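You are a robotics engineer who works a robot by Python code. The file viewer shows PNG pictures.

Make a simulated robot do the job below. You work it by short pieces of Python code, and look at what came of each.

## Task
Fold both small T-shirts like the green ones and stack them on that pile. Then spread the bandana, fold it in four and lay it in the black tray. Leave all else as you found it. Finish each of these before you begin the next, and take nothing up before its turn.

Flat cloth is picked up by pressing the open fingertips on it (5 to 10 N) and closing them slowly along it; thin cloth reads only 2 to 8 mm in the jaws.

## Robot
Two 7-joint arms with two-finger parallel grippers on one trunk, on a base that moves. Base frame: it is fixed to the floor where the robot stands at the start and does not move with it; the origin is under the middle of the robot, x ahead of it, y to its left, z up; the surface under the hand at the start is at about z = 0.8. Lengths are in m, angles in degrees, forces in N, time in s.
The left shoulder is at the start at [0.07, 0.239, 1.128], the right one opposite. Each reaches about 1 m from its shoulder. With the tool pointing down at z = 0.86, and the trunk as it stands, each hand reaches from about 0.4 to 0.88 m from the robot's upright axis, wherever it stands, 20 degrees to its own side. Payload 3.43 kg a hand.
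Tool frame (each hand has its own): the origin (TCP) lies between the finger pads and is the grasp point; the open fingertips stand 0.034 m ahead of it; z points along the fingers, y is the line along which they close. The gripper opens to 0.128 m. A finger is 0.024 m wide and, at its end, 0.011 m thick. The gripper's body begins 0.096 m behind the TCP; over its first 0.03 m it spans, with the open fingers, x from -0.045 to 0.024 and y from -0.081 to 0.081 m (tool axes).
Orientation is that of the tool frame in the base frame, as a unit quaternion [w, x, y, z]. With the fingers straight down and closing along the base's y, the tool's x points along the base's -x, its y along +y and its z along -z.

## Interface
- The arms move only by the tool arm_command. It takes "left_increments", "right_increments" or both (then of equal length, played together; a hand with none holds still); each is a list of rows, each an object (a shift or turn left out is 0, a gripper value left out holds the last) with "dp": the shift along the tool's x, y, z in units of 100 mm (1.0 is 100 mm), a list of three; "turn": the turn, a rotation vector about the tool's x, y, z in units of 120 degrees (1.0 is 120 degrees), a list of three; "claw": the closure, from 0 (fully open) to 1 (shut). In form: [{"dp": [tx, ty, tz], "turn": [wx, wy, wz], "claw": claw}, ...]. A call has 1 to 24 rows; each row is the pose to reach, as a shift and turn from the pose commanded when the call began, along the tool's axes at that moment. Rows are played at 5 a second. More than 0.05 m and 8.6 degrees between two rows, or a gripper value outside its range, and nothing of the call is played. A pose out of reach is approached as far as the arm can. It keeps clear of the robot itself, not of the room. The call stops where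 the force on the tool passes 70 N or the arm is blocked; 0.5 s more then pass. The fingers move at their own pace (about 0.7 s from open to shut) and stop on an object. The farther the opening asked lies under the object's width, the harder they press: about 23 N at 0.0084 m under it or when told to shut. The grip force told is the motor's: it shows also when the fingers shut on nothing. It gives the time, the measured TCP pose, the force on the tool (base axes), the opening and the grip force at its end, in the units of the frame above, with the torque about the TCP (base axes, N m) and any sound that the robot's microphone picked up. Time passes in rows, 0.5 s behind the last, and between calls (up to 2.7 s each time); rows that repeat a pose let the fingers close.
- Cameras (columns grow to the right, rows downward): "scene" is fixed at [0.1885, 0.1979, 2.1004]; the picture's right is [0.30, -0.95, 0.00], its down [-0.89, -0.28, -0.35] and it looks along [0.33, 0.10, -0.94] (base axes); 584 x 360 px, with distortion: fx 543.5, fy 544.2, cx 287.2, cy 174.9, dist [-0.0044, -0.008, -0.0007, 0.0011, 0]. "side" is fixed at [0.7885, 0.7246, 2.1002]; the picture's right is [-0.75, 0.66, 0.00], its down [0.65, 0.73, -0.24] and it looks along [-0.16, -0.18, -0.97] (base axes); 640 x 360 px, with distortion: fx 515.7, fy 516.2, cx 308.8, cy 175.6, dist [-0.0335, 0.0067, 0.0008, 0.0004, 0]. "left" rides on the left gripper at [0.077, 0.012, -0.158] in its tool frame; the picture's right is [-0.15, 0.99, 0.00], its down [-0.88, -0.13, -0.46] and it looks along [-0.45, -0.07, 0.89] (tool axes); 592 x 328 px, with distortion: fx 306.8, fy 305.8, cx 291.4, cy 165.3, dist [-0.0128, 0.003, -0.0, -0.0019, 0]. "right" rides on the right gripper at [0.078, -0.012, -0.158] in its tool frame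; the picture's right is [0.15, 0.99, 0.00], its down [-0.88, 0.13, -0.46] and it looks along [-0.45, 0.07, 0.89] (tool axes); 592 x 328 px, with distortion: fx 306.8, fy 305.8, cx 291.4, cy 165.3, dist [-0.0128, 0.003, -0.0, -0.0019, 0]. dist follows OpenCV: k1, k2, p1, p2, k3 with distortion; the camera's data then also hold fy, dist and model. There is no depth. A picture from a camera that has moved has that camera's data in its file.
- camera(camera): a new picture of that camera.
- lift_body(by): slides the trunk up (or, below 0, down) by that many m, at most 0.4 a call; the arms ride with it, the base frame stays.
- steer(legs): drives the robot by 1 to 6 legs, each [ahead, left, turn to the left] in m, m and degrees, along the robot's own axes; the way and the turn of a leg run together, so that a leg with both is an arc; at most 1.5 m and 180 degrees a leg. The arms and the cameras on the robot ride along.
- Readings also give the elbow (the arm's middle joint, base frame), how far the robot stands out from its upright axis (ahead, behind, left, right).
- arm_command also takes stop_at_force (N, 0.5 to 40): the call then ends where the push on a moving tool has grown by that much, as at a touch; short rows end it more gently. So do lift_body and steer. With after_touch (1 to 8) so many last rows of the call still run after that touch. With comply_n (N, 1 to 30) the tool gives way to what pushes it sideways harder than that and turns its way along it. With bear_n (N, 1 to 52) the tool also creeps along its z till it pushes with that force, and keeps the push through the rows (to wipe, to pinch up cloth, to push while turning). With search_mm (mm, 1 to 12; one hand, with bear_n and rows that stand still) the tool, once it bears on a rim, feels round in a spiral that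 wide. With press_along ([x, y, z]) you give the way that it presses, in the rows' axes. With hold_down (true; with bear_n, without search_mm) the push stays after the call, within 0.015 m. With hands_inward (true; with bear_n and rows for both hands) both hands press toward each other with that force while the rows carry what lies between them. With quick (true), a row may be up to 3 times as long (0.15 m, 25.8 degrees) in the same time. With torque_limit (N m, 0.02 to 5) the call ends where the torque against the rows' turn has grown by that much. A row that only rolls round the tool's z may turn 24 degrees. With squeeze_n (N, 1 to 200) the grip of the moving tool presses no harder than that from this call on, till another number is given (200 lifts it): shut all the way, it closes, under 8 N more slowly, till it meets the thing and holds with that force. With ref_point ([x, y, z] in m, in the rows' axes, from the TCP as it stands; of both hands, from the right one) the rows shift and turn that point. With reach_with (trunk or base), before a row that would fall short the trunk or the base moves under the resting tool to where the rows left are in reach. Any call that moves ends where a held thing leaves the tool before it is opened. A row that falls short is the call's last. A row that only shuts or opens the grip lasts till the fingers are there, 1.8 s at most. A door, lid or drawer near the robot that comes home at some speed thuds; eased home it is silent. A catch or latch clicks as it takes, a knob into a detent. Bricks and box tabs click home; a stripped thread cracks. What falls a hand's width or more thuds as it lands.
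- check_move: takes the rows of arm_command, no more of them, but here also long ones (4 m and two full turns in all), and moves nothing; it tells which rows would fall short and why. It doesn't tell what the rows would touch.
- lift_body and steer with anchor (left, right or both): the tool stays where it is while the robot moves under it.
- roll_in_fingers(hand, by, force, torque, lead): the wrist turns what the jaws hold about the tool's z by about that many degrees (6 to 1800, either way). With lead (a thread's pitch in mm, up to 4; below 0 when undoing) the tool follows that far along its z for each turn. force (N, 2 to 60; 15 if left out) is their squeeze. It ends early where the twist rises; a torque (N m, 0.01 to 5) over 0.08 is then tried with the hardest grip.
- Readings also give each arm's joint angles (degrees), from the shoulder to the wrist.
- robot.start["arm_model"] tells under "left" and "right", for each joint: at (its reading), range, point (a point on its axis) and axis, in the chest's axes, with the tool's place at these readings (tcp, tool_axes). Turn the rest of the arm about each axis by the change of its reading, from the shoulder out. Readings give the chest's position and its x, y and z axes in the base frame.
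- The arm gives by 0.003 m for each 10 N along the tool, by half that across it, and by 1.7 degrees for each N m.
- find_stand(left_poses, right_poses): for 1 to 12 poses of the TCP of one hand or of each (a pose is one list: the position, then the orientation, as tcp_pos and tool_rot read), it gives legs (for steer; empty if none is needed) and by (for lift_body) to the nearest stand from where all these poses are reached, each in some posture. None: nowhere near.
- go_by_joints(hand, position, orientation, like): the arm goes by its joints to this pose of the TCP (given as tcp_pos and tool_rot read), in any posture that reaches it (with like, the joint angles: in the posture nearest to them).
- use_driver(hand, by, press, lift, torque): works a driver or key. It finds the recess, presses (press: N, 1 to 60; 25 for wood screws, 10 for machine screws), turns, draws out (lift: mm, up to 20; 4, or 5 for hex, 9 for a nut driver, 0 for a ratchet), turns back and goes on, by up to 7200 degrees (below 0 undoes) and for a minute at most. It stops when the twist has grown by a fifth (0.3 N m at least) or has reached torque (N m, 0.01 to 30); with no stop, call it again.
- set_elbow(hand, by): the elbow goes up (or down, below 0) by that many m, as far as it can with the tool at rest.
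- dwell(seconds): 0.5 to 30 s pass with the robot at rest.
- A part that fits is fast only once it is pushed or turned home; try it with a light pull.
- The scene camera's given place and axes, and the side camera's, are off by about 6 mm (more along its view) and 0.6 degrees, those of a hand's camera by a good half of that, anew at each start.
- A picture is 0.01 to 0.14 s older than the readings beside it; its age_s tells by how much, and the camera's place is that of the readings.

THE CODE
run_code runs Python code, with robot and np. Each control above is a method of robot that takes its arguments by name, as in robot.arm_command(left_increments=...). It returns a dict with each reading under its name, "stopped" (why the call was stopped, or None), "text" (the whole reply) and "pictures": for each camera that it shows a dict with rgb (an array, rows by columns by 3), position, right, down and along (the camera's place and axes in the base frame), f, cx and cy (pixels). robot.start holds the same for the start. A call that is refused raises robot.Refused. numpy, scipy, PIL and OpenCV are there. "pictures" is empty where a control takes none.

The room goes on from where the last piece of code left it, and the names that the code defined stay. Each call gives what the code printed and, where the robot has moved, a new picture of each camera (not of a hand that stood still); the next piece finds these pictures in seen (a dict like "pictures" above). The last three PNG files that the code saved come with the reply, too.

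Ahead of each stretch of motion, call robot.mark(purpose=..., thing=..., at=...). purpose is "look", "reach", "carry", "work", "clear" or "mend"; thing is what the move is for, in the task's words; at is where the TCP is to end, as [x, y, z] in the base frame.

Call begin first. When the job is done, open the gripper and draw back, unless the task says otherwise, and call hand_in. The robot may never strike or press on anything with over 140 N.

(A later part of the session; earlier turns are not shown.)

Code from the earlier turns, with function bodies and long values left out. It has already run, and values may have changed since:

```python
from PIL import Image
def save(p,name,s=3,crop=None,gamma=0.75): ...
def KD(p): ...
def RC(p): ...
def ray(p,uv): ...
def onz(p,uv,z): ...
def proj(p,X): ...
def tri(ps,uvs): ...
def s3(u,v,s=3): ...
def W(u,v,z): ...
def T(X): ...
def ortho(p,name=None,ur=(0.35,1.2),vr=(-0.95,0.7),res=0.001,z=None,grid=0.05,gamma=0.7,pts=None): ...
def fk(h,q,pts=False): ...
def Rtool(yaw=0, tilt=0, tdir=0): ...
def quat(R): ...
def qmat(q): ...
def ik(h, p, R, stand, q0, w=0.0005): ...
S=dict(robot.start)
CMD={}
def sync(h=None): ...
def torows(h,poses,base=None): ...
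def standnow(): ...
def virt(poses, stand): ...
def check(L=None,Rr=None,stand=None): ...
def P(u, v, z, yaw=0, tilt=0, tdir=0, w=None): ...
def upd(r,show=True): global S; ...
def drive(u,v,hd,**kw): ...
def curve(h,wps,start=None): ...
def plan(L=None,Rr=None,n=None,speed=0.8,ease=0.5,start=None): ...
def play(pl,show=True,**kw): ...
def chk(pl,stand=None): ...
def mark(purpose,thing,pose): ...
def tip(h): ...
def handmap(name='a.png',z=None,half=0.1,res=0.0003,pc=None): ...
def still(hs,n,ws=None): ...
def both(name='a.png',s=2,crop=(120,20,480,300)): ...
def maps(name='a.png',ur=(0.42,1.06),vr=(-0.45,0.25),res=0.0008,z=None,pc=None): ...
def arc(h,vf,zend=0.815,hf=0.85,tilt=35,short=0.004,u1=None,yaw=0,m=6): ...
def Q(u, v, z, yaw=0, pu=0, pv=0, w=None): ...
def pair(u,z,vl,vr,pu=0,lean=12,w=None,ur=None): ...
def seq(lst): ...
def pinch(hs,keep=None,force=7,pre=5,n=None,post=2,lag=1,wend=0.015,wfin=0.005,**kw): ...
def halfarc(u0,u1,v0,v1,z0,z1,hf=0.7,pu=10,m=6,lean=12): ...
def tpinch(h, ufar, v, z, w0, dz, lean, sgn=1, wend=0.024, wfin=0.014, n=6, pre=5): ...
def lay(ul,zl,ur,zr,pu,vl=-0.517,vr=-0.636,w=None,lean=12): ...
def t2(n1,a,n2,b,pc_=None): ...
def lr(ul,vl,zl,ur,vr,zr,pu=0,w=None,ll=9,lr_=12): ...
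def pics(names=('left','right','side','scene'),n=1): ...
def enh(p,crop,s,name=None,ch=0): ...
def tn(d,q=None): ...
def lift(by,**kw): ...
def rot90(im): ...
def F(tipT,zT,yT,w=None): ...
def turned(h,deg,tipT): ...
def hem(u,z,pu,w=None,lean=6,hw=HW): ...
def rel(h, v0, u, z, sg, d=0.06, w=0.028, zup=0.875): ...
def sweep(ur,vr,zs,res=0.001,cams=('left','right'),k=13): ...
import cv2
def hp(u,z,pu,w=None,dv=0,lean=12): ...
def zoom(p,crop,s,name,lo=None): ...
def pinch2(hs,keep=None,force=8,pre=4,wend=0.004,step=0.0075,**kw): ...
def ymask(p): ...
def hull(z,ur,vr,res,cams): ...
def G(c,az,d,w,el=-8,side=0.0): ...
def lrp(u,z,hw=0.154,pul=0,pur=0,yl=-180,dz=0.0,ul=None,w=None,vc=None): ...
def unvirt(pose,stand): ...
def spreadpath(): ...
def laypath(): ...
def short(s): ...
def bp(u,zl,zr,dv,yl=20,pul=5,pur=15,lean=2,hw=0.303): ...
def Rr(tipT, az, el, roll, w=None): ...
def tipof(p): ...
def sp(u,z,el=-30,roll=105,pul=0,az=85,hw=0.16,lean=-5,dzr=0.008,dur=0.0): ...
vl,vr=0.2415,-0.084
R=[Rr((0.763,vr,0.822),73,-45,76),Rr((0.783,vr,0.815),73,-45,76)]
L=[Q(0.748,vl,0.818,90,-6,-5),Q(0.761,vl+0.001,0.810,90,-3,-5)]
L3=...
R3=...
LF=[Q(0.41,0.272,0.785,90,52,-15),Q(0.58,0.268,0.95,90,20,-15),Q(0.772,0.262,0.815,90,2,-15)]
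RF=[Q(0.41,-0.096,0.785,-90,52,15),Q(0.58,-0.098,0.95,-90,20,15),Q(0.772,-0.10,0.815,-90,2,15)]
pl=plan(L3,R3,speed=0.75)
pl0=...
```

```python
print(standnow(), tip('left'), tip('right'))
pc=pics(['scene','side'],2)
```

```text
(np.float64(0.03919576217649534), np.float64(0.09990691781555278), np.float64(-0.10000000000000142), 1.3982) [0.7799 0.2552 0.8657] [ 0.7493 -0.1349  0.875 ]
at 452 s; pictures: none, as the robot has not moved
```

```python
maps('a.png',ur=(0.33,1.15),vr=(-0.8,0.35),res=0.0014,pc=pc,z=0.803)
def desc(p):
    R=p[1];return np.round(T(p[0]+0.034*R[:,2]),3),'z',np.round(T(R[:,2]),2),'y',np.round(T(R[:,1]),2),'x',np.round(T(R[:,0]),2),p[2]
for p in L3: print(desc(p))
for p in R3: print(desc(p))
print(desc(CMD['left']),desc(CMD['right']))
```

```text
(array([0.768, 0.243, 0.811]), 'z', array([-0.  , -0.09, -1.  ]), 'y', array([-1.,  0., -0.]), 'x', array([-0.  , -1.  ,  0.09]), 0.026)
(array([0.787, 0.245, 0.82 ]), 'z', array([ 0.09, -0.09, -0.99]), 'y', array([-1.  ,  0.  , -0.09]), 'x', array([-0.01, -1.  ,  0.09]), 0.03)
(array([0.78 , 0.255, 0.865]), 'z', array([ 0.14, -0.14, -0.98]), 'y', array([-0.99,  0.  , -0.14]), 'x', array([-0.02, -0.99,  0.14]), 0.03)
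(array([0.58 , 0.275, 0.91 ]), 'z', array([ 0.46, -0.22, -0.86]), 'y', array([-0.88,  0.  , -0.47]), 'x', array([-0.11, -0.97,  0.2 ]), 0.034)
(array([0.4  , 0.272, 0.865]), 'z', array([ 0.74, -0.26, -0.62]), 'y', array([-0.64,  0.  , -0.77]), 'x', array([-0.2 , -0.97,  0.17]), 0.036)
(array([0.375, 0.272, 0.82 ]), 'z', array([ 0.76, -0.26, -0.59]), 'y', array([-0.62,  0.  , -0.79]), 'x', array([-0.2 , -0.97,  0.16]), 0.036)
(array([ 0.784, -0.092,  0.821]), 'z', array([ 0.21,  0.68, -0.71]), 'y', array([0.43, 0.59, 0.69]), 'x', array([-0.88,  0.45,  0.17]), 0.018)
(array([ 0.777, -0.122,  0.831]), 'z', array([ 0.21,  0.68, -0.71]), 'y', array([0.43, 0.59, 0.69]), 'x', array([-0.88,  0.45,  0.17]), 0.024)
(array([ 0.75 , -0.135,  0.875]), 'z', array([ 0.21,  0.58, -0.79]), 'y', array([0.68, 0.49, 0.54]), 'x', array([-0.7 ,  0.65,  0.29]), 0.03)
(array([ 0.57, -0.11,  0.91]), 'z', array([ 0.44,  0.37, -0.82]), 'y', array([0.77, 0.32, 0.55]), 'x', array([-0.47,  0.87,  0.15]), 0.034)
(array([ 0.4  , -0.096,  0.865]), 'z', array([ 0.74,  0.26, -0.62]), 'y', array([ 0.64, -0.  ,  0.77]), 'x', array([-0.2 ,  0.97,  0.17]), 0.036)
(array([ 0.375, -0.096,  0.82 ]), 'z', array([ 0.76,  0.26, -0.59]), 'y', array([ 0.62, -0.  ,  0.79]), 'x', array([-0.2 ,  0.97,  0.16]), 0.036)
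(array([0.78 , 0.255, 0.865]), 'z', array([ 0.14, -0.14, -0.98]), 'y', array([-0.99,  0.  , -0.14]), 'x', array([-0.02, -0.99,  0.14]), 0.03) (array([ 0.75 , -0.135,  0.875]), 'z', array([ 0.21,  0.58, -0.79]), 'y', array([0.68, 0.49, 0.54]), 'x', array([-0.7 ,  0.65,  0.29]), 0.03)
at 452 s; pictures: a.png
```

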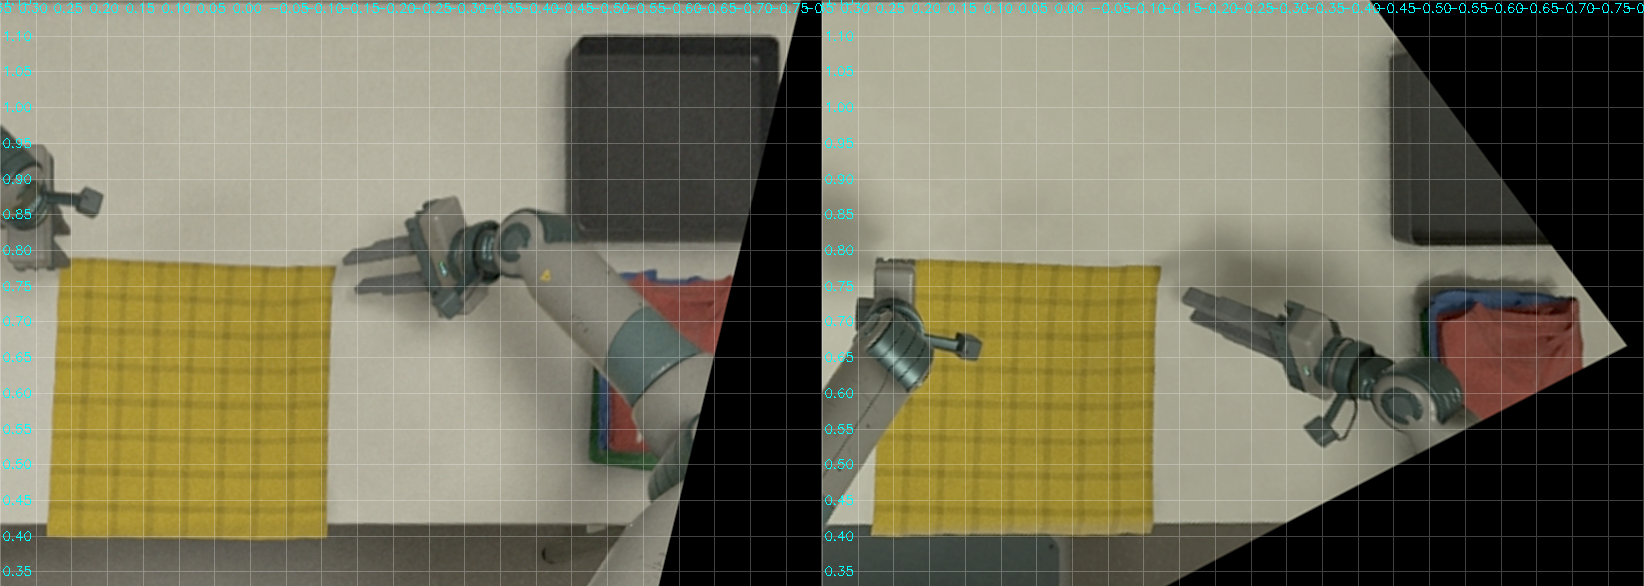

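View /tmp/a.png

```text
The path /tmp/a.png does not exist. Please provide a valid path.
```

```python
L4=[Q(0.58,0.272,0.90,90,28,-13,0.036),Q(0.41,0.272,0.86,90,50,-15,0.04),Q(0.385,0.270,0.812,90,52,-15,0.04)]
R4=[R3[3],Q(0.41,-0.094,0.86,-90,50,15,0.04),Q(0.385,-0.094,0.812,-90,52,15,0.04)]
pl=plan(L4,R4);c=chk(pl);print(c)
print(S['text'] if 'text' in S else list(S.keys()))
if 'every row' in c:
    mark('reach','bandana',L4[-1]);play(pl)
    pc=pics(n=2);both('b.png',1.5,None) if False else None
    Image.fromarray(np.hstack([pc['left']['rgb'],pc['right']['rgb']])).resize((1776,492),Image.BICUBIC).save('b.png')
    print(tip('left'),tip('right'))
```

```text
N=13 every row is in reach
clock: 0.0
left_tcp_pos: [0.4416, 0.4905, 1.0321]
left_tool_rot: [-0.001, 0.0, 1.0, 0.0]
left_wrist_force: [0.0, 0.0, 0.0]
left_torque: [0.0, 0.0, 0.0]
left_opening: 0.128
left_grip_force: 0.1
left_joint angles: [139.8, 79.2, -122.6, 116.3, 104.8, -101.0, 35.9]
left_elbow: [0.153, 0.655, 1.199]
right_tcp_pos: [0.6586, 0.102, 0.9627]
right_tool_rot: [-0.001, 0.001, 1.0, -0.001]
right_wrist_force: [0.0, 0.0, 0.0]
right_torque: [0.0, 0.0, 0.0]
right_opening: 0.128
right_grip_force: 0.1
right_joint angles: [94.2, -1.4, -84.6, 65.8, -88.4, 96.4, -112.5]
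right_elbow: [0.496, -0.197, 1.163]
trunk travel left (down, up): [-0.608, 0.332]
robot x, y, heading: [-0.0017, 0.0033, -0.1]
stands out: [0.71, 0.3, 0.74, 0.3]
chest position: [0.0043, 0.0027, 1.1278]
chest axes: [[1.0, 0.0, -0.0038], [0.0, 1.0, -0.0024], [0.0038, 0.0024, 1.0]]
t=457.2 stop=None
  left tip=[0.385  0.27   0.8144] F=[ 0.6 -1.2 -0.6] open=0.0389 g=0.0
  right tip=[ 0.3843 -0.0946  0.8126] F=[-1.4  1.6  0.8] open=0.0398 g=0.1
[0.385  0.27   0.8144] [ 0.3843 -0.0946  0.8126]
at 457 s; pictures: scene, right, left, side, b.png
```

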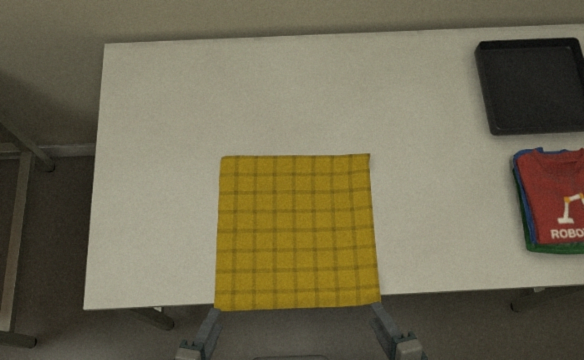

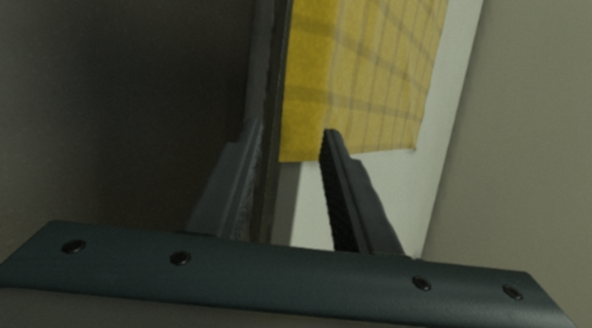

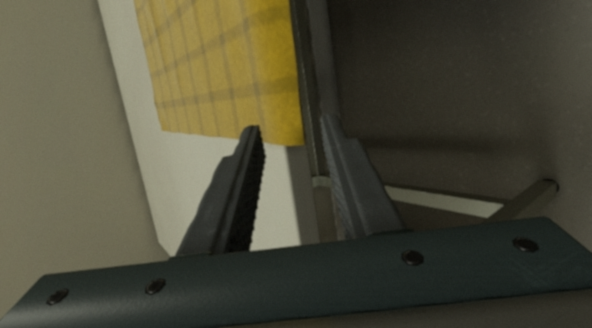

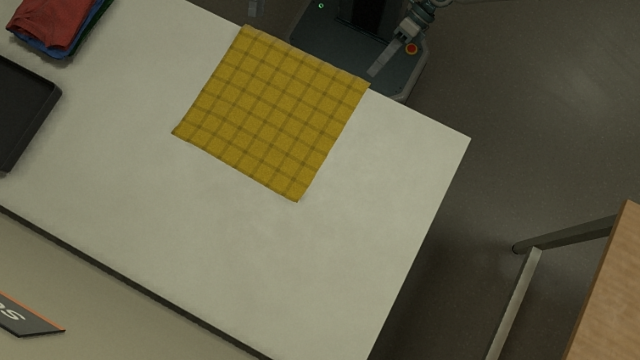

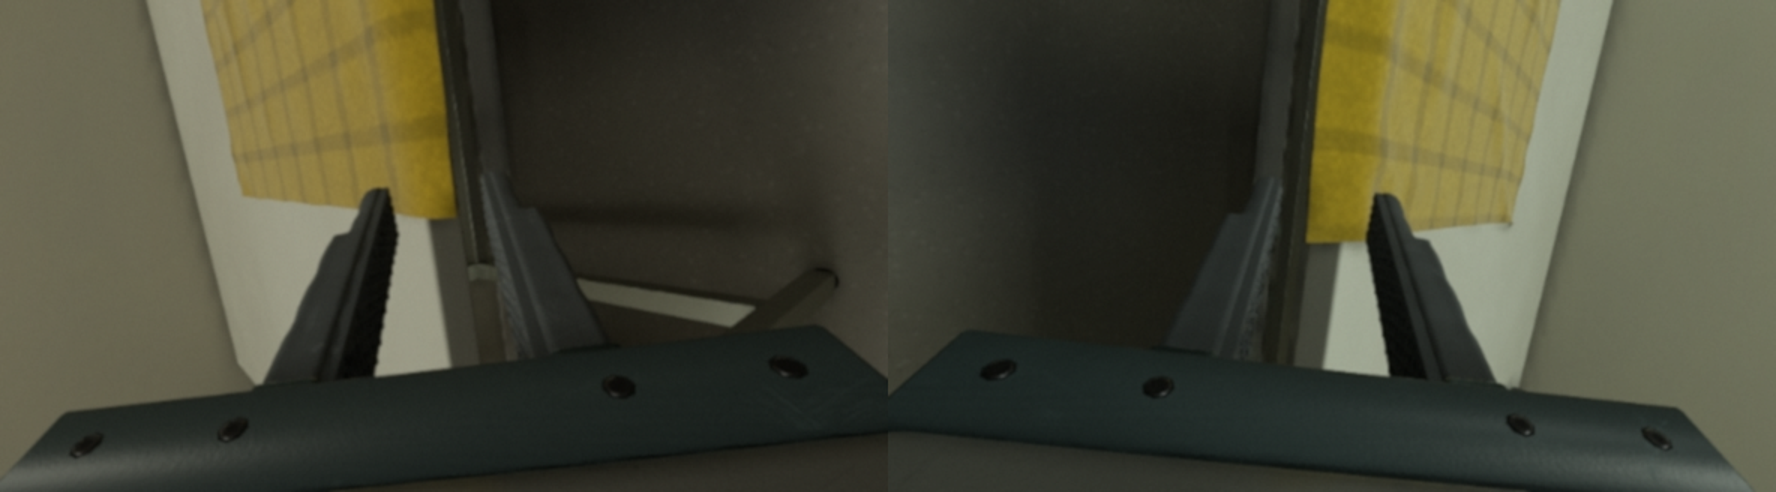

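```python
for z in (0.803,0.798,0.793,0.788):
    print(z,'L',np.round(T(onz(pc['left'],(303,145),z)),4),'R',np.round(T(onz(pc['right'],(279,162),z)),4))
print('table edge',np.round(T(onz(pc['left'],(286,146),0.801)),4),np.round(T(onz(pc['right'],(300,162),0.801)),4))
print('far corners',np.round(T(onz(pc['left'],(162,130),0.803)),4),np.round(T(onz(pc['right'],(415,149),0.803)),4))
maps('a.png',ur=(0.34,0.84),vr=(-0.18,0.34),res=0.0006,pc=pc,z=0.803)
```

```text
0.803 L [[0.3872 0.2765 0.803 ]] R [[ 0.3868 -0.1119  0.803 ]]
0.798 L [[0.3939 0.2778 0.798 ]] R [[ 0.3936 -0.1136  0.798 ]]
0.793 L [[0.4005 0.279  0.793 ]] R [[ 0.4003 -0.1153  0.793 ]]
0.788 L [[0.4072 0.2802 0.788 ]] R [[ 0.4071 -0.1171  0.788 ]]
table edge [[0.4119 0.2786 0.801 ]] [[ 0.4173 -0.1149  0.801 ]]
far corners [[0.7936 0.2635 0.803 ]] [[ 0.7803 -0.1209  0.803 ]]
at 457 s; pictures: a.png
```

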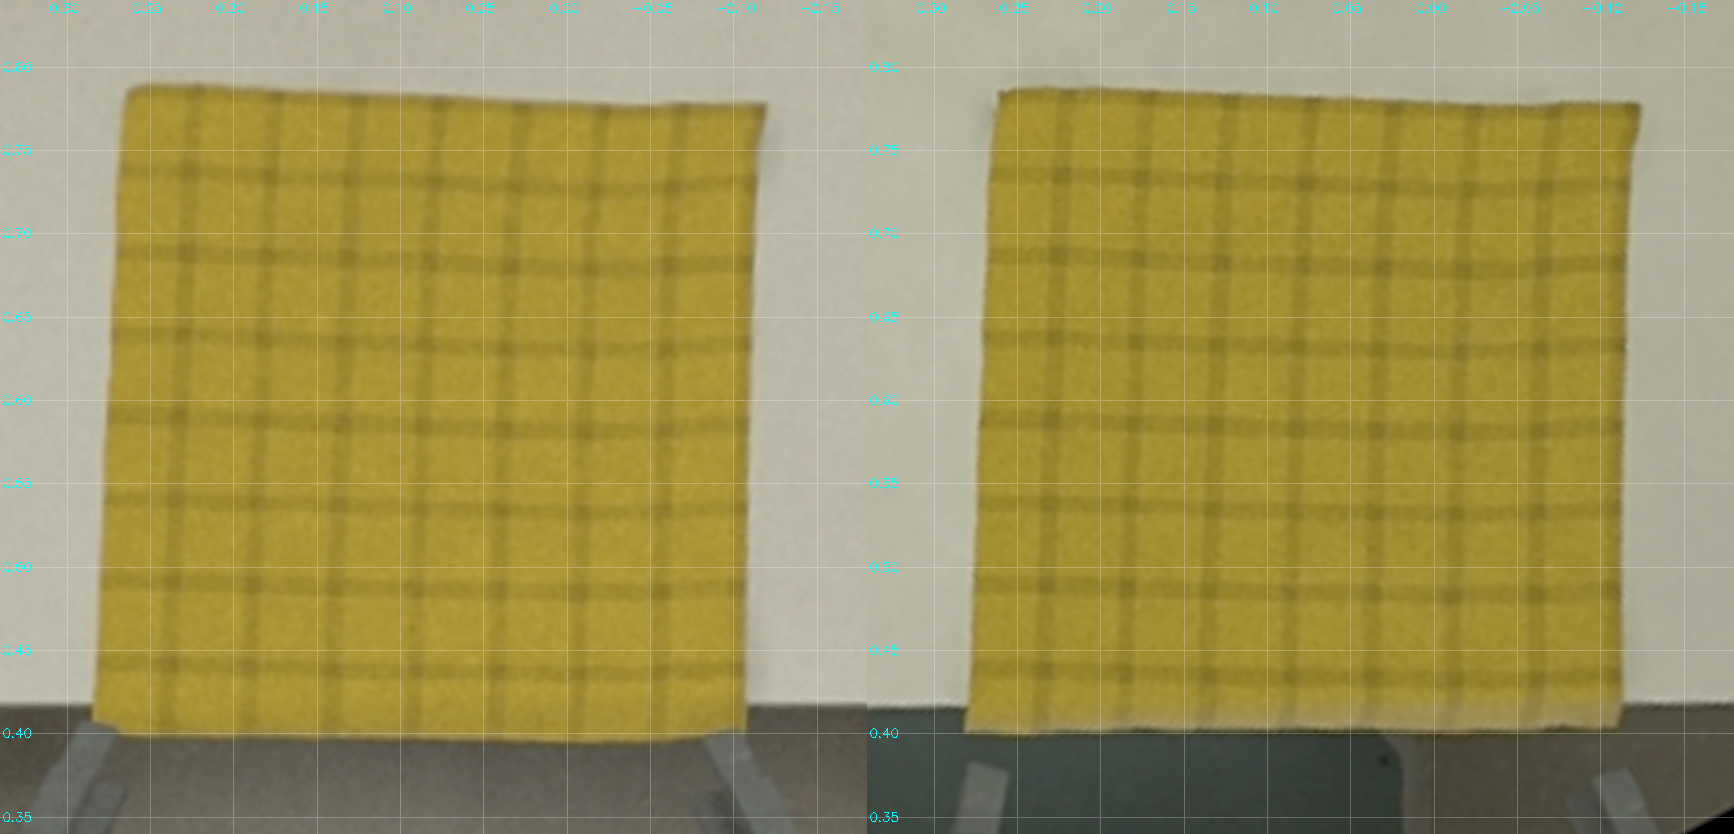

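```python
def fcorners(h):
    p=np.array(S[h+'_tcp_pos']);R=qmat(S[h+'_tool_rot']);w=S[h+'_opening'];out=[]
    for s in (1,-1):
        out.append([p+R@np.array([x,s*y,0.034]) for x,y in ((-.012,w/2),(.012,w/2),(.012,w/2+.011),(-.012,w/2+.011))])
    return np.array(out)
def ov(p,crop,s,hs=('left','right'),extra=None):
    a=np.clip(cv2.resize(p['rgb'][crop[1]:crop[3],crop[0]:crop[2]].astype(np.float32),None,fx=s,fy=s,interpolation=cv2.INTER_CUBIC)*1.5,0,255).astype(np.uint8).copy()
    for h in hs:
        for q in fcorners(h):
            px=((proj(p,q)-np.array(crop[:2])+0.5)*s).astype(np.int32);cv2.polylines(a,[px],True,(255,0,0),1)
    if extra is not None:
        for q in extra:
            px=((proj(p,np.array(q))-np.array(crop[:2])+0.5)*s).astype(np.int32);cv2.polylines(a,[px],False,(0,0,255),1)
    return a
pc=pics(n=4)
e=[[W(0.42,v,0.801) for v in np.linspace(-0.2,0.36,30)]]
A=np.hstack([ov(pc['scene'],(190,285,240,335),9,extra=e),ov(pc['scene'],(355,280,405,330),9,extra=e),ov(pc['side'],(345,50,395,100),9,extra=e),ov(pc['side'],(225,0,275,50),9,extra=e)])
B=np.hstack([ov(pc['left'],(200,80,380,200),5,('left',),e),ov(pc['right'],(200,80,380,200),5,('right',),e)])
Image.fromarray(np.vstack([A,B])).save('a.png')
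```

```text
at 457 s; pictures: a.png
```

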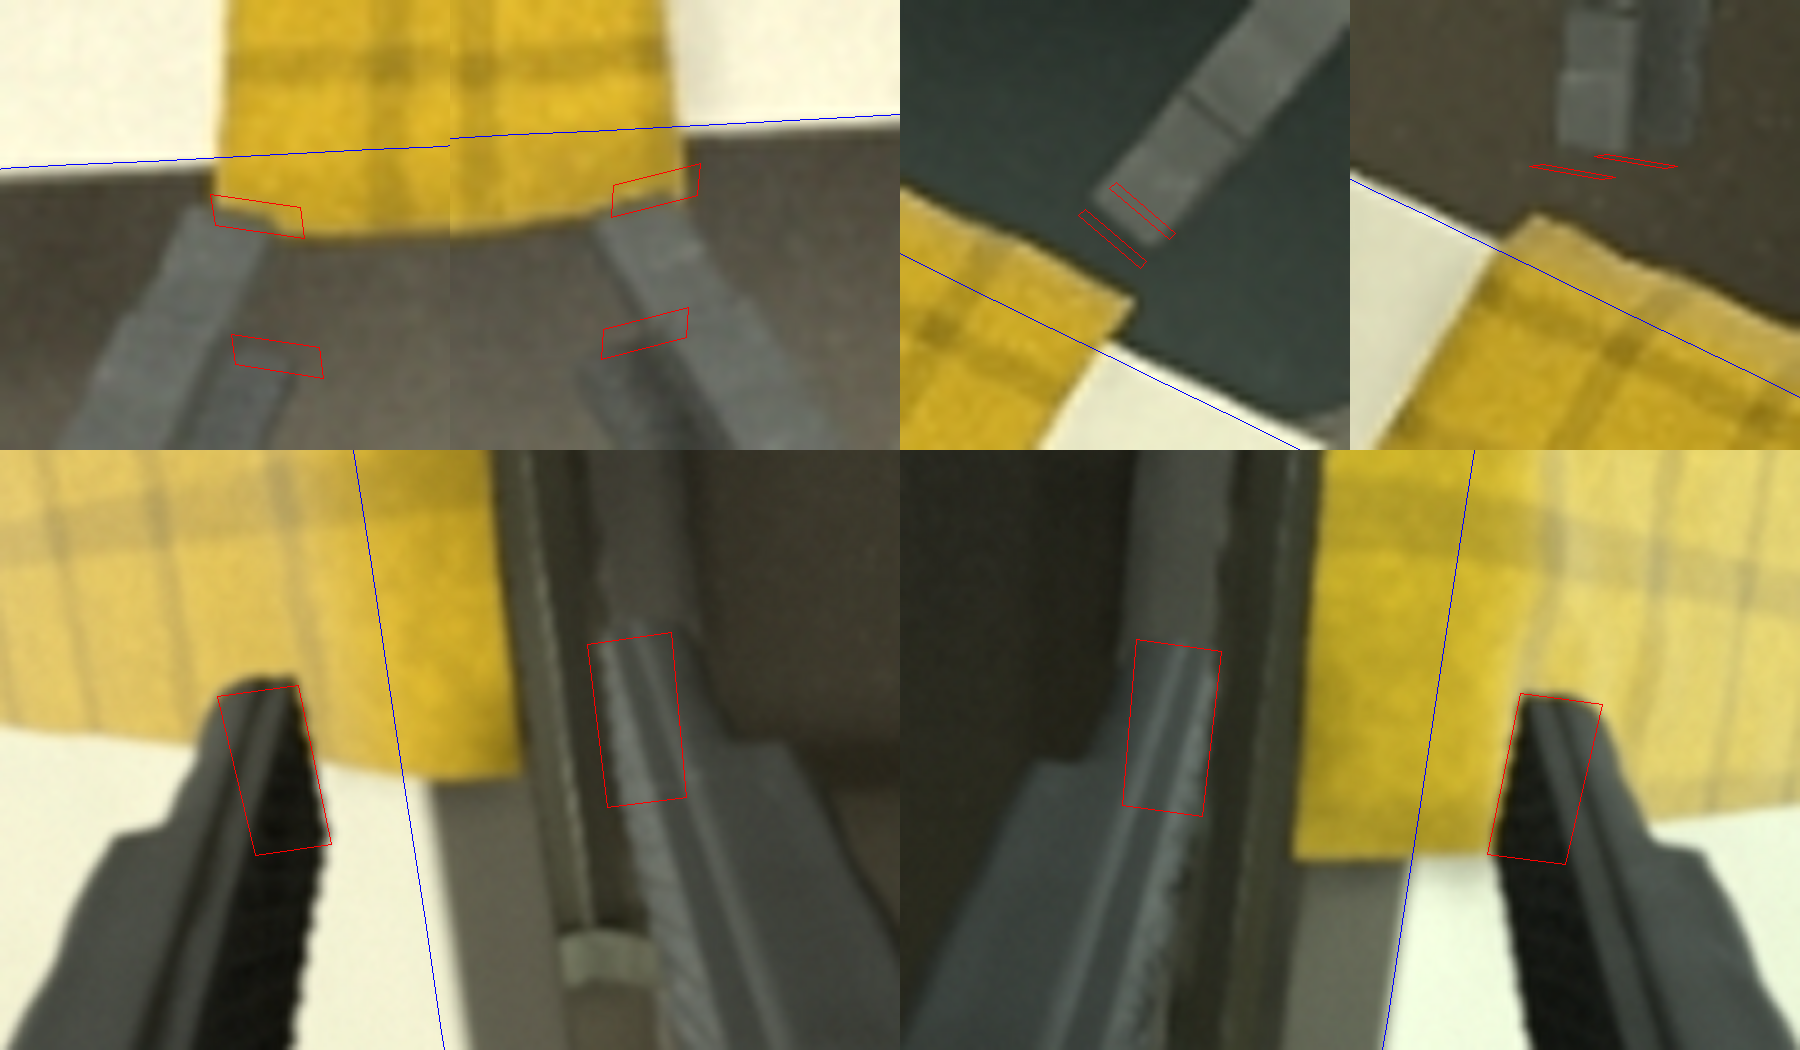

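```python
def LT(h,u,v,z,w,pu=55,wc=None):
    # pose by the lower finger's inner tip edge
    sg=1 if h=='left' else -1
    a=np.radians(pu)
    return Q(u+w/2*np.cos(a),v,z+w/2*np.sin(a),90*sg,pu,-14*sg,w if wc is None else wc)
vs={'left':0.266,'right':-0.100}
wp={h:[LT(h,0.394,vs[h],0.779,0.045),LT(h,0.415,vs[h],0.778,0.045)] for h in vs}
pl=plan(wp['left'],wp['right'],n=5)
for h in vs:
    pl[h]+=[LT(h,0.416,vs[h],0.782,0.045,wc=0.038),LT(h,0.416,vs[h],0.789,0.036,wc=0.028),LT(h,0.416,vs[h],0.796,0.026,wc=0.018),LT(h,0.417,vs[h],0.801,0.016,wc=0.009),LT(h,0.419,vs[h],0.805,0.008,wc=0.0),LT(h,0.421,vs[h],0.806,0.002,wc=0.0),LT(h,0.421,vs[h],0.806,0.002,wc=0.0)]
c=chk(pl);print(c)
if 'every row' in c:
    mark('reach','bandana',pl['left'][-1]);play(pl)
    pc=pics(n=2)
    B=np.hstack([ov(pc['left'],(180,40,400,220),4,()),ov(pc['right'],(190,40,410,220),4,())])
    Image.fromarray(B).save('b.png')
```

```text
N=12 every row is in reach
t=459.5 stop=stopped in row 9 (left hand): the held thing left the tool; the commanded pose is now the measured one
  left tip=[0.4217 0.2661 0.8096] F=[ 0.6 -0.5 -0.8] open=0.0087 g=0.1
  right tip=[ 0.422  -0.1005  0.8087] F=[-1.9  1.2  0.2] open=0.0076 g=0.2
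at 460 s; pictures: scene, right, left, side, b.png
```

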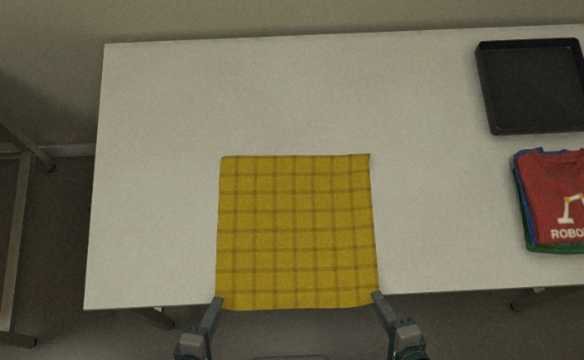

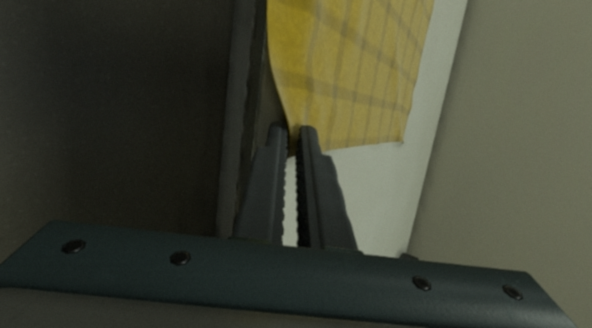

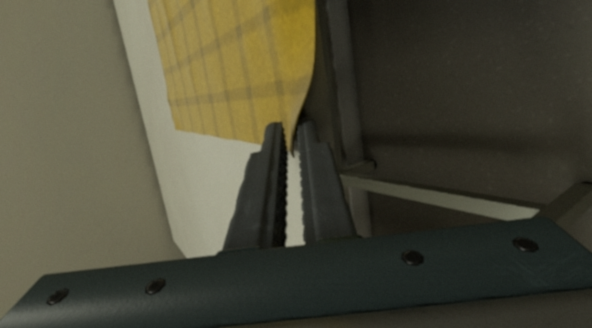

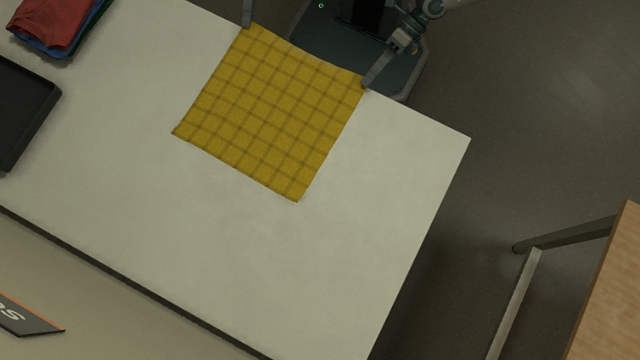

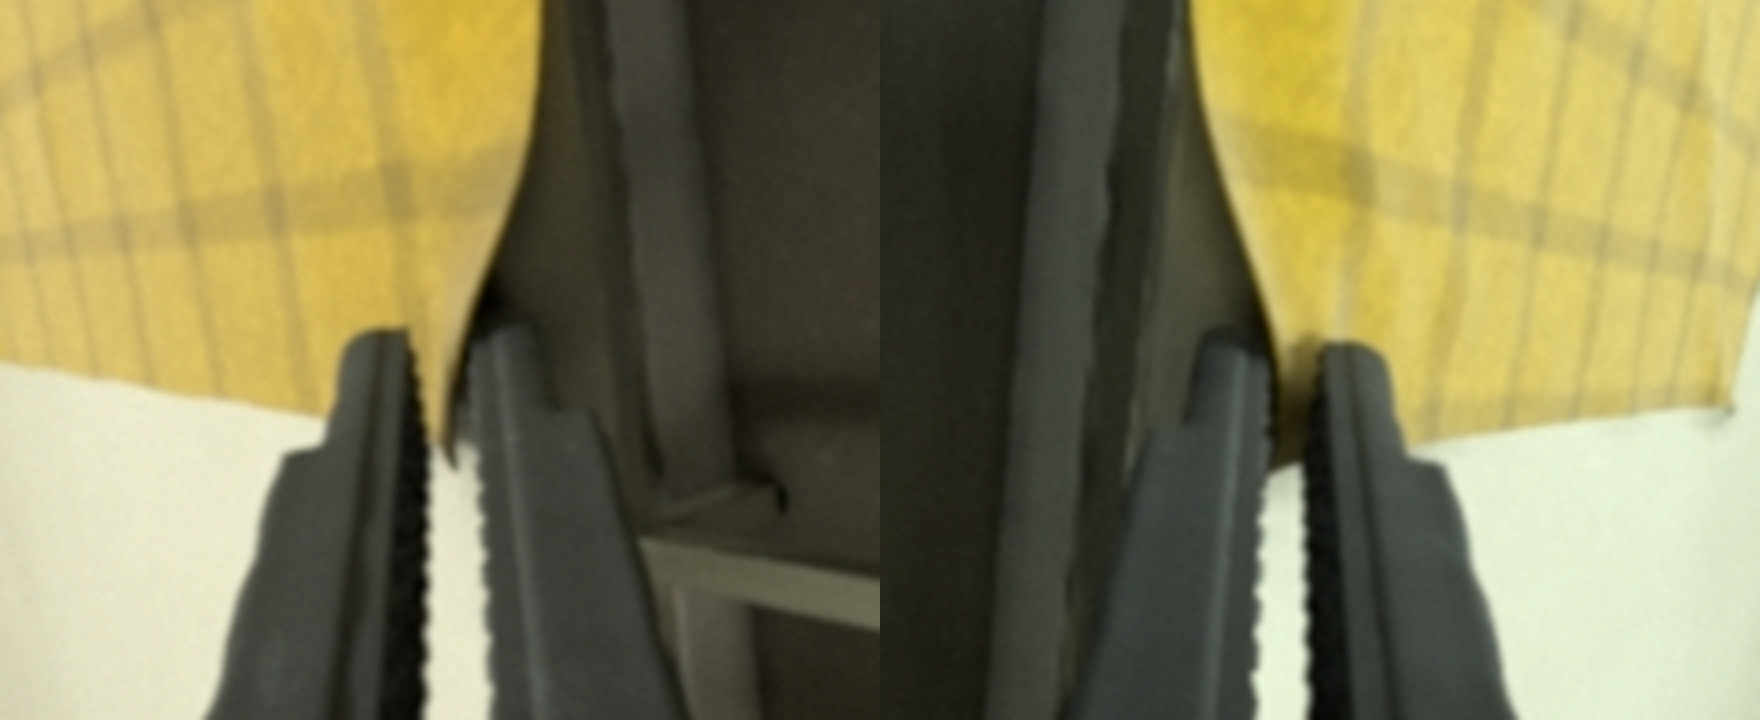

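```python
sync()
pl={h:[LT(h,0.422,vs[h],0.806,0.004,wc=0.006)]+[LT(h,0.423,vs[h],0.807,0.002,wc=0.0)]*3 for h in vs}
play(pl)
pc=pics(('left','right'),n=2)
B=np.hstack([ov(pc['left'],(180,40,400,220),4,()),ov(pc['right'],(190,40,410,220),4,())])
Image.fromarray(B).save('b.png')
```

```text
t=465.2 stop=None
  left tip=[0.4225 0.2664 0.8086] F=[-2.   1.6  1.3] open=0.0017 g=23.3
  right tip=[ 0.4231 -0.0997  0.8083] F=[-1.8  1.2  0.2] open=0.0020 g=6.5
at 465 s; pictures: scene, right, left, side, b.png
```

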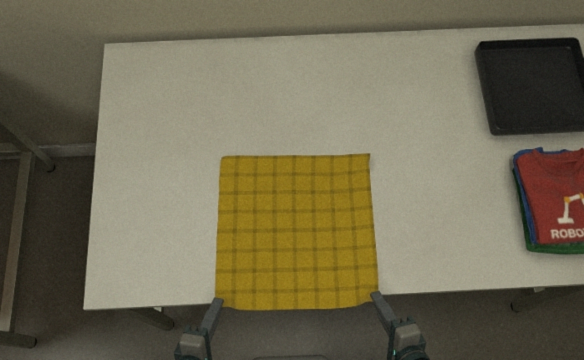

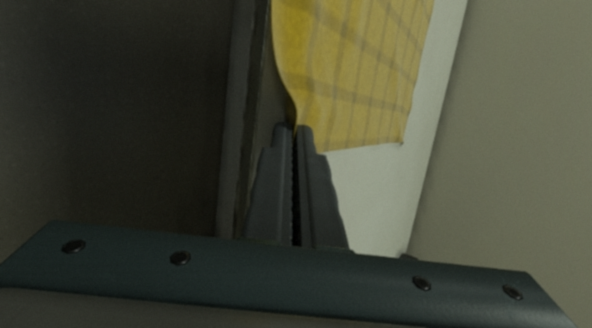

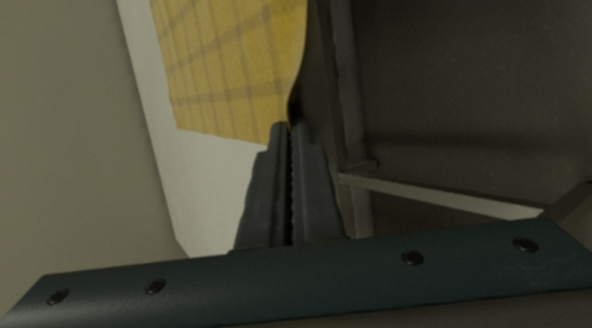

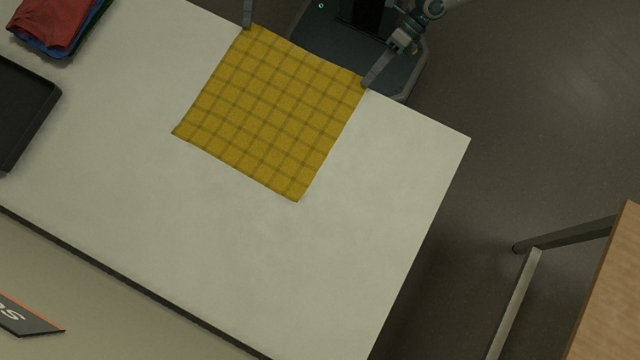

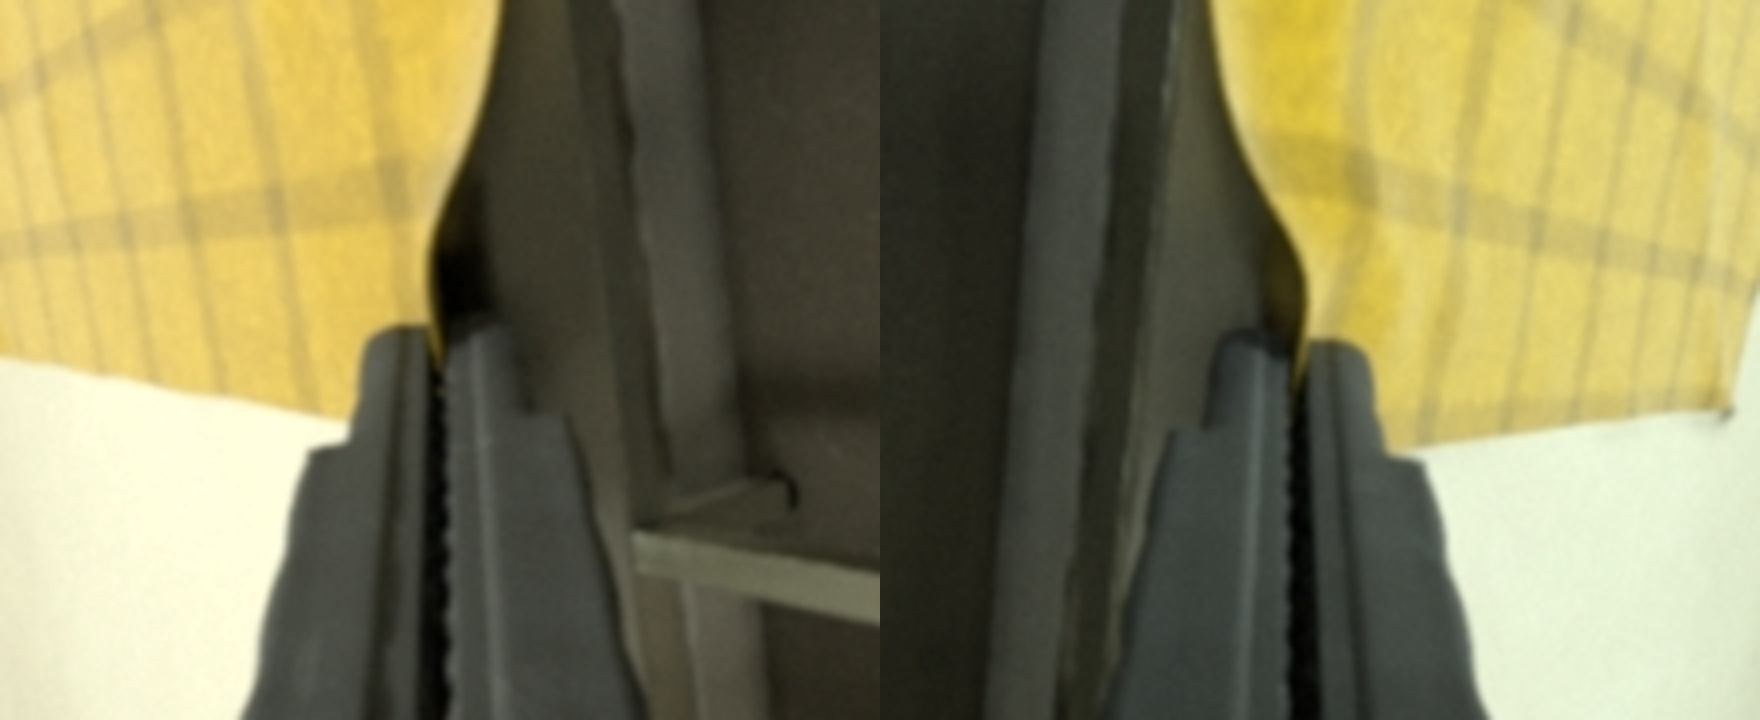

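```python
def fold1(pue,le,zend=0.82):
    out={}
    for h,sg,v0,v1,u1 in (('left',1,0.2664,0.252,0.775),('right',-1,-0.0997,-0.112,0.763)):
        w=[]
        for a in np.linspace(0,np.pi,8)[1:]:
            f=a/np.pi;u=0.423+(u1-0.423)*(1-np.cos(a))/2;g=(u-0.423)/(u1-0.423)
            z=0.808+(zend-0.808)*f+0.118*np.sin(a)
            w.append(Q(u,v0+(v1-v0)*g,z,90*sg,55+(pue-55)*f**0.9,-sg*(14+(le-14)*f),0.0))
        out[h]=w
    return out
for pue,le in ((-20,8),(-12,8),(-8,8),(-5,10),(0,10),(2,15)):
    w=fold1(pue,le);pl=plan(w['left'],w['right'],speed=0.6);print(pue,le,chk(pl)[:200])
```

```text
-20 8 N=20 left hand would fall short: row 18, 19, 20 (row 18: the arm is stretched; short by 0.014 m and 2.0 degrees; the last pose is in reach with the trunk moved by -0.2 m; with reach_with the robot loo
-12 8 N=19 left hand would fall short: row 18, 19 (row 18: the arm is stretched; short by 0.005 m and 1.0 degrees; the last pose is in reach with the trunk moved by -0.05 m; with reach_with the robot looks 
-8 8 N=19 every row is in reach
-5 10 N=19 every row is in reach
0 10 N=19 every row is in reach
2 15 N=19 every row is in reach
at 465 s; pictures: scene, side
```

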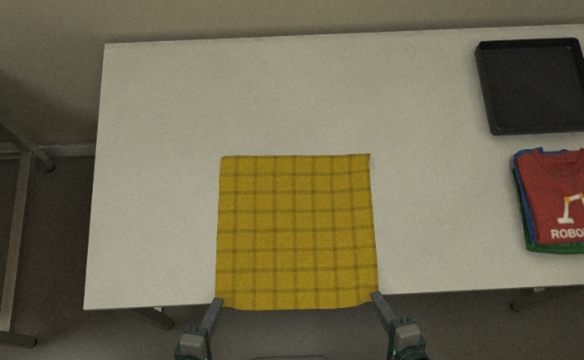

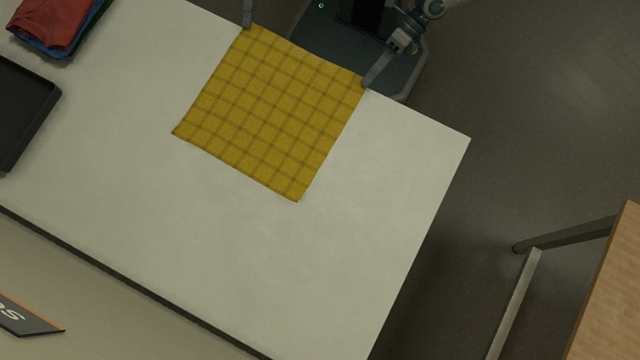

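```python
w=fold1(-5,8,0.818);pl=plan(w['left'],w['right'],speed=0.55);c=chk(pl);print(c)
if 'every row' in c:
    mark('work','bandana',w['left'][-1]);play(pl)
    pc=pics(n=2)
    maps('a.png',ur=(0.5,0.88),vr=(-0.18,0.34),res=0.0006,pc=pc,z=0.805)
    handmap('b.png',z=0.804,half=0.12,res=0.0003,pc=pc)
```

```text
N=20 every row is in reach
t=471.1 stop=None
  left tip=[0.7745 0.2522 0.8176] F=[ 1.7 -0.5 -0.9] open=0.0017 g=23.6
  right tip=[ 0.7627 -0.1117  0.8176] F=[ 0.3  1.3 -0.7] open=0.0020 g=5.9
at 471 s; pictures: scene, right, left, side, a.png, b.png
```

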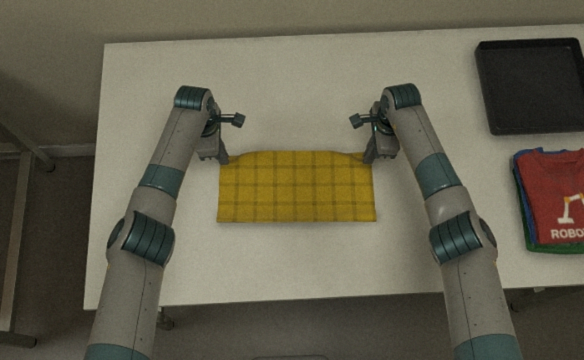

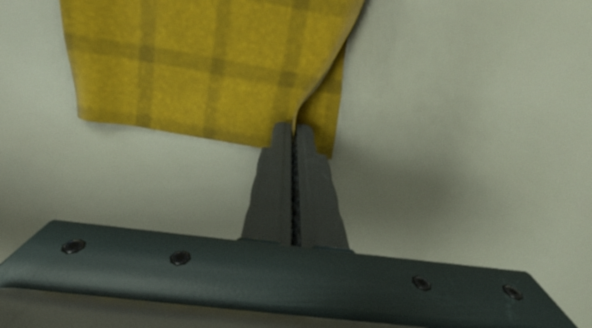

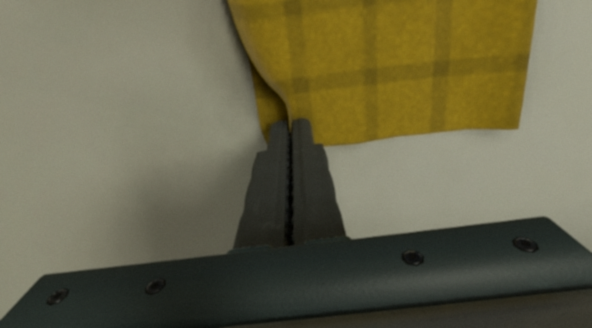

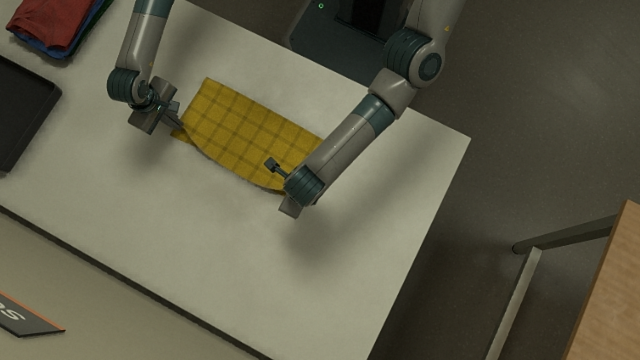

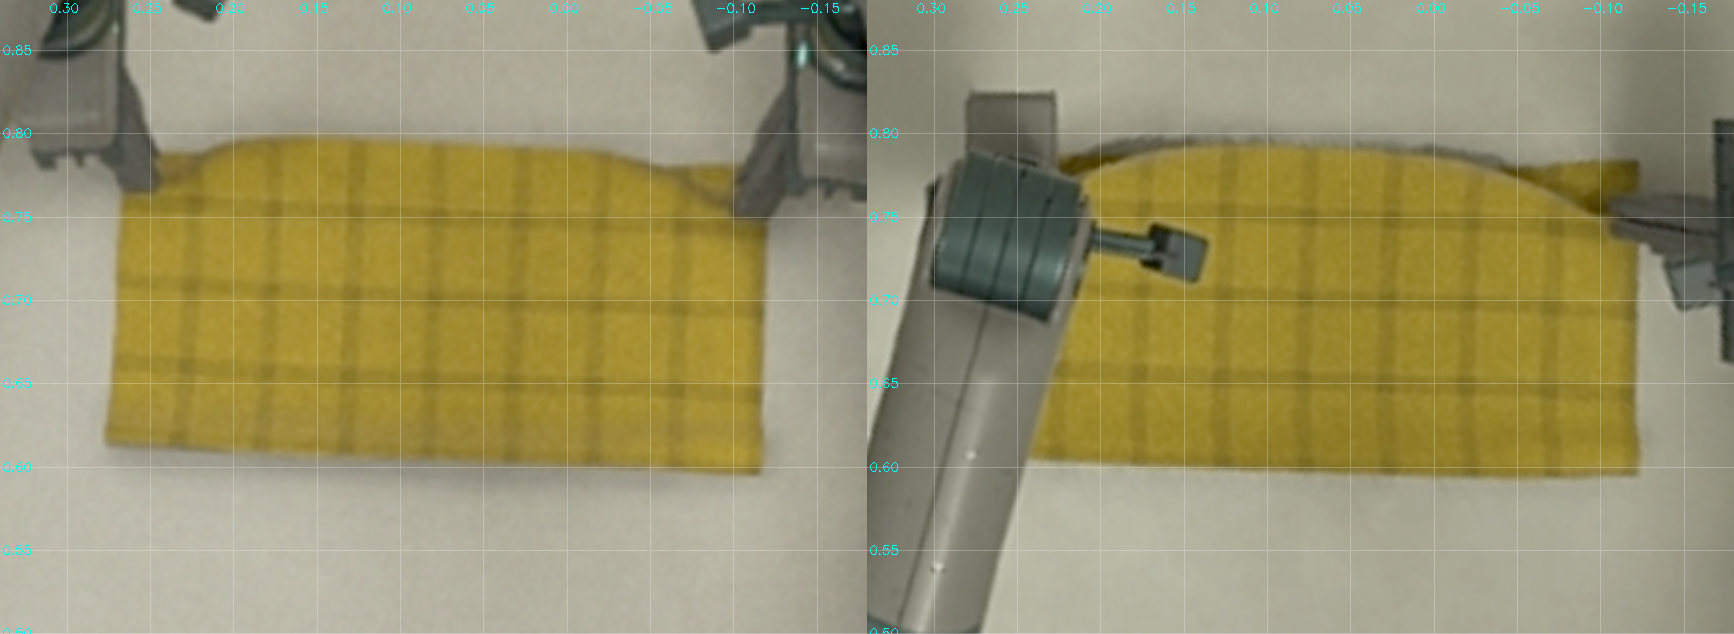

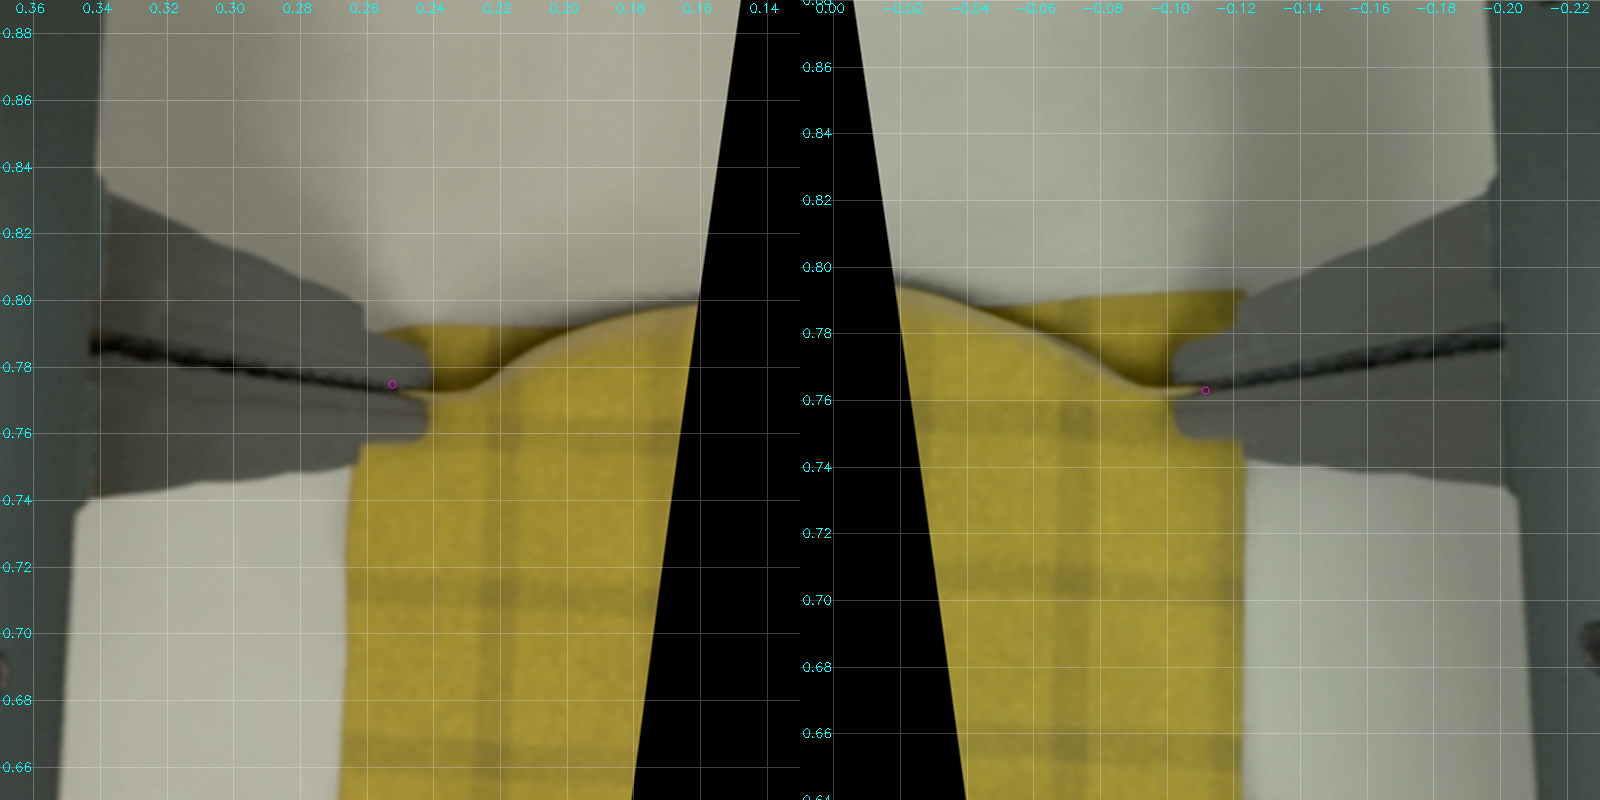

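```python
relL=[Q(0.767,0.252,0.815,90,-5,-8,0.0),Q(0.767,0.252,0.815,90,-5,-8,0.014),Q(0.768,0.252,0.816,90,-5,-8,0.028),Q(0.773,0.252,0.822,90,-3,-8,0.034)]
relR=[Q(0.758,-0.112,0.815,-90,-5,8,0.0),Q(0.758,-0.112,0.815,-90,-5,8,0.014),Q(0.759,-0.112,0.816,-90,-5,8,0.028),Q(0.764,-0.112,0.822,-90,-3,8,0.034)]
def hov(pn,pf,z=0.86):
    L=[Q(0.775,0.25,0.86,95,3,-8,0.04),Q(0.70,0.18,0.89,135,14,-5,0.05),Q(0.642,0.074,z,180,pn,0,0.056)]
    R=[Q(0.768,-0.11,0.86,-85,3,8,0.04),Q(0.768,-0.03,0.885,-45,3,5,0.05),Q(0.768,0.070,z,0,pf,0,0.056)]
    return L,R
for pn,pf in ((25,2),(28,5),(32,8)):
    L,R=hov(pn,pf)
    L2=L+[Q(0.642,0.074,0.805,180,pn,0,0.056)];R2=R+[Q(0.768,0.070,0.803,0,pf,0,0.056)]
    print(pn,pf,chk(plan(L2,R2))[:700])
```

```text
25 2 N=18 left hand would fall short: row 12, 13, 14, 15, 16, 17, 18 (row 12: the arm would meet the robot's body; short by 0.021 m and 6.0 degrees; another posture of the arm reaches the last pose; with reach_with the robot looks for a place from which the rows are in reach)
28 5 N=18 left hand would fall short: row 12, 13, 14, 15, 16, 17, 18 (row 12: the arm would meet the robot's body; short by 0.022 m and 6.0 degrees; another posture of the arm reaches the last pose; with reach_with the robot looks for a place from which the rows are in reach)
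32 8 N=18 left hand would fall short: row 12, 13, 14, 15, 16, 17, 18 (row 12: the arm would meet the robot's body; short by 0.023 m and 7.0 degrees; another posture of the arm reaches the last pose; with reach_with the robot looks for a place from which the rows are in reach)
at 471 s; pictures: scene, side
```

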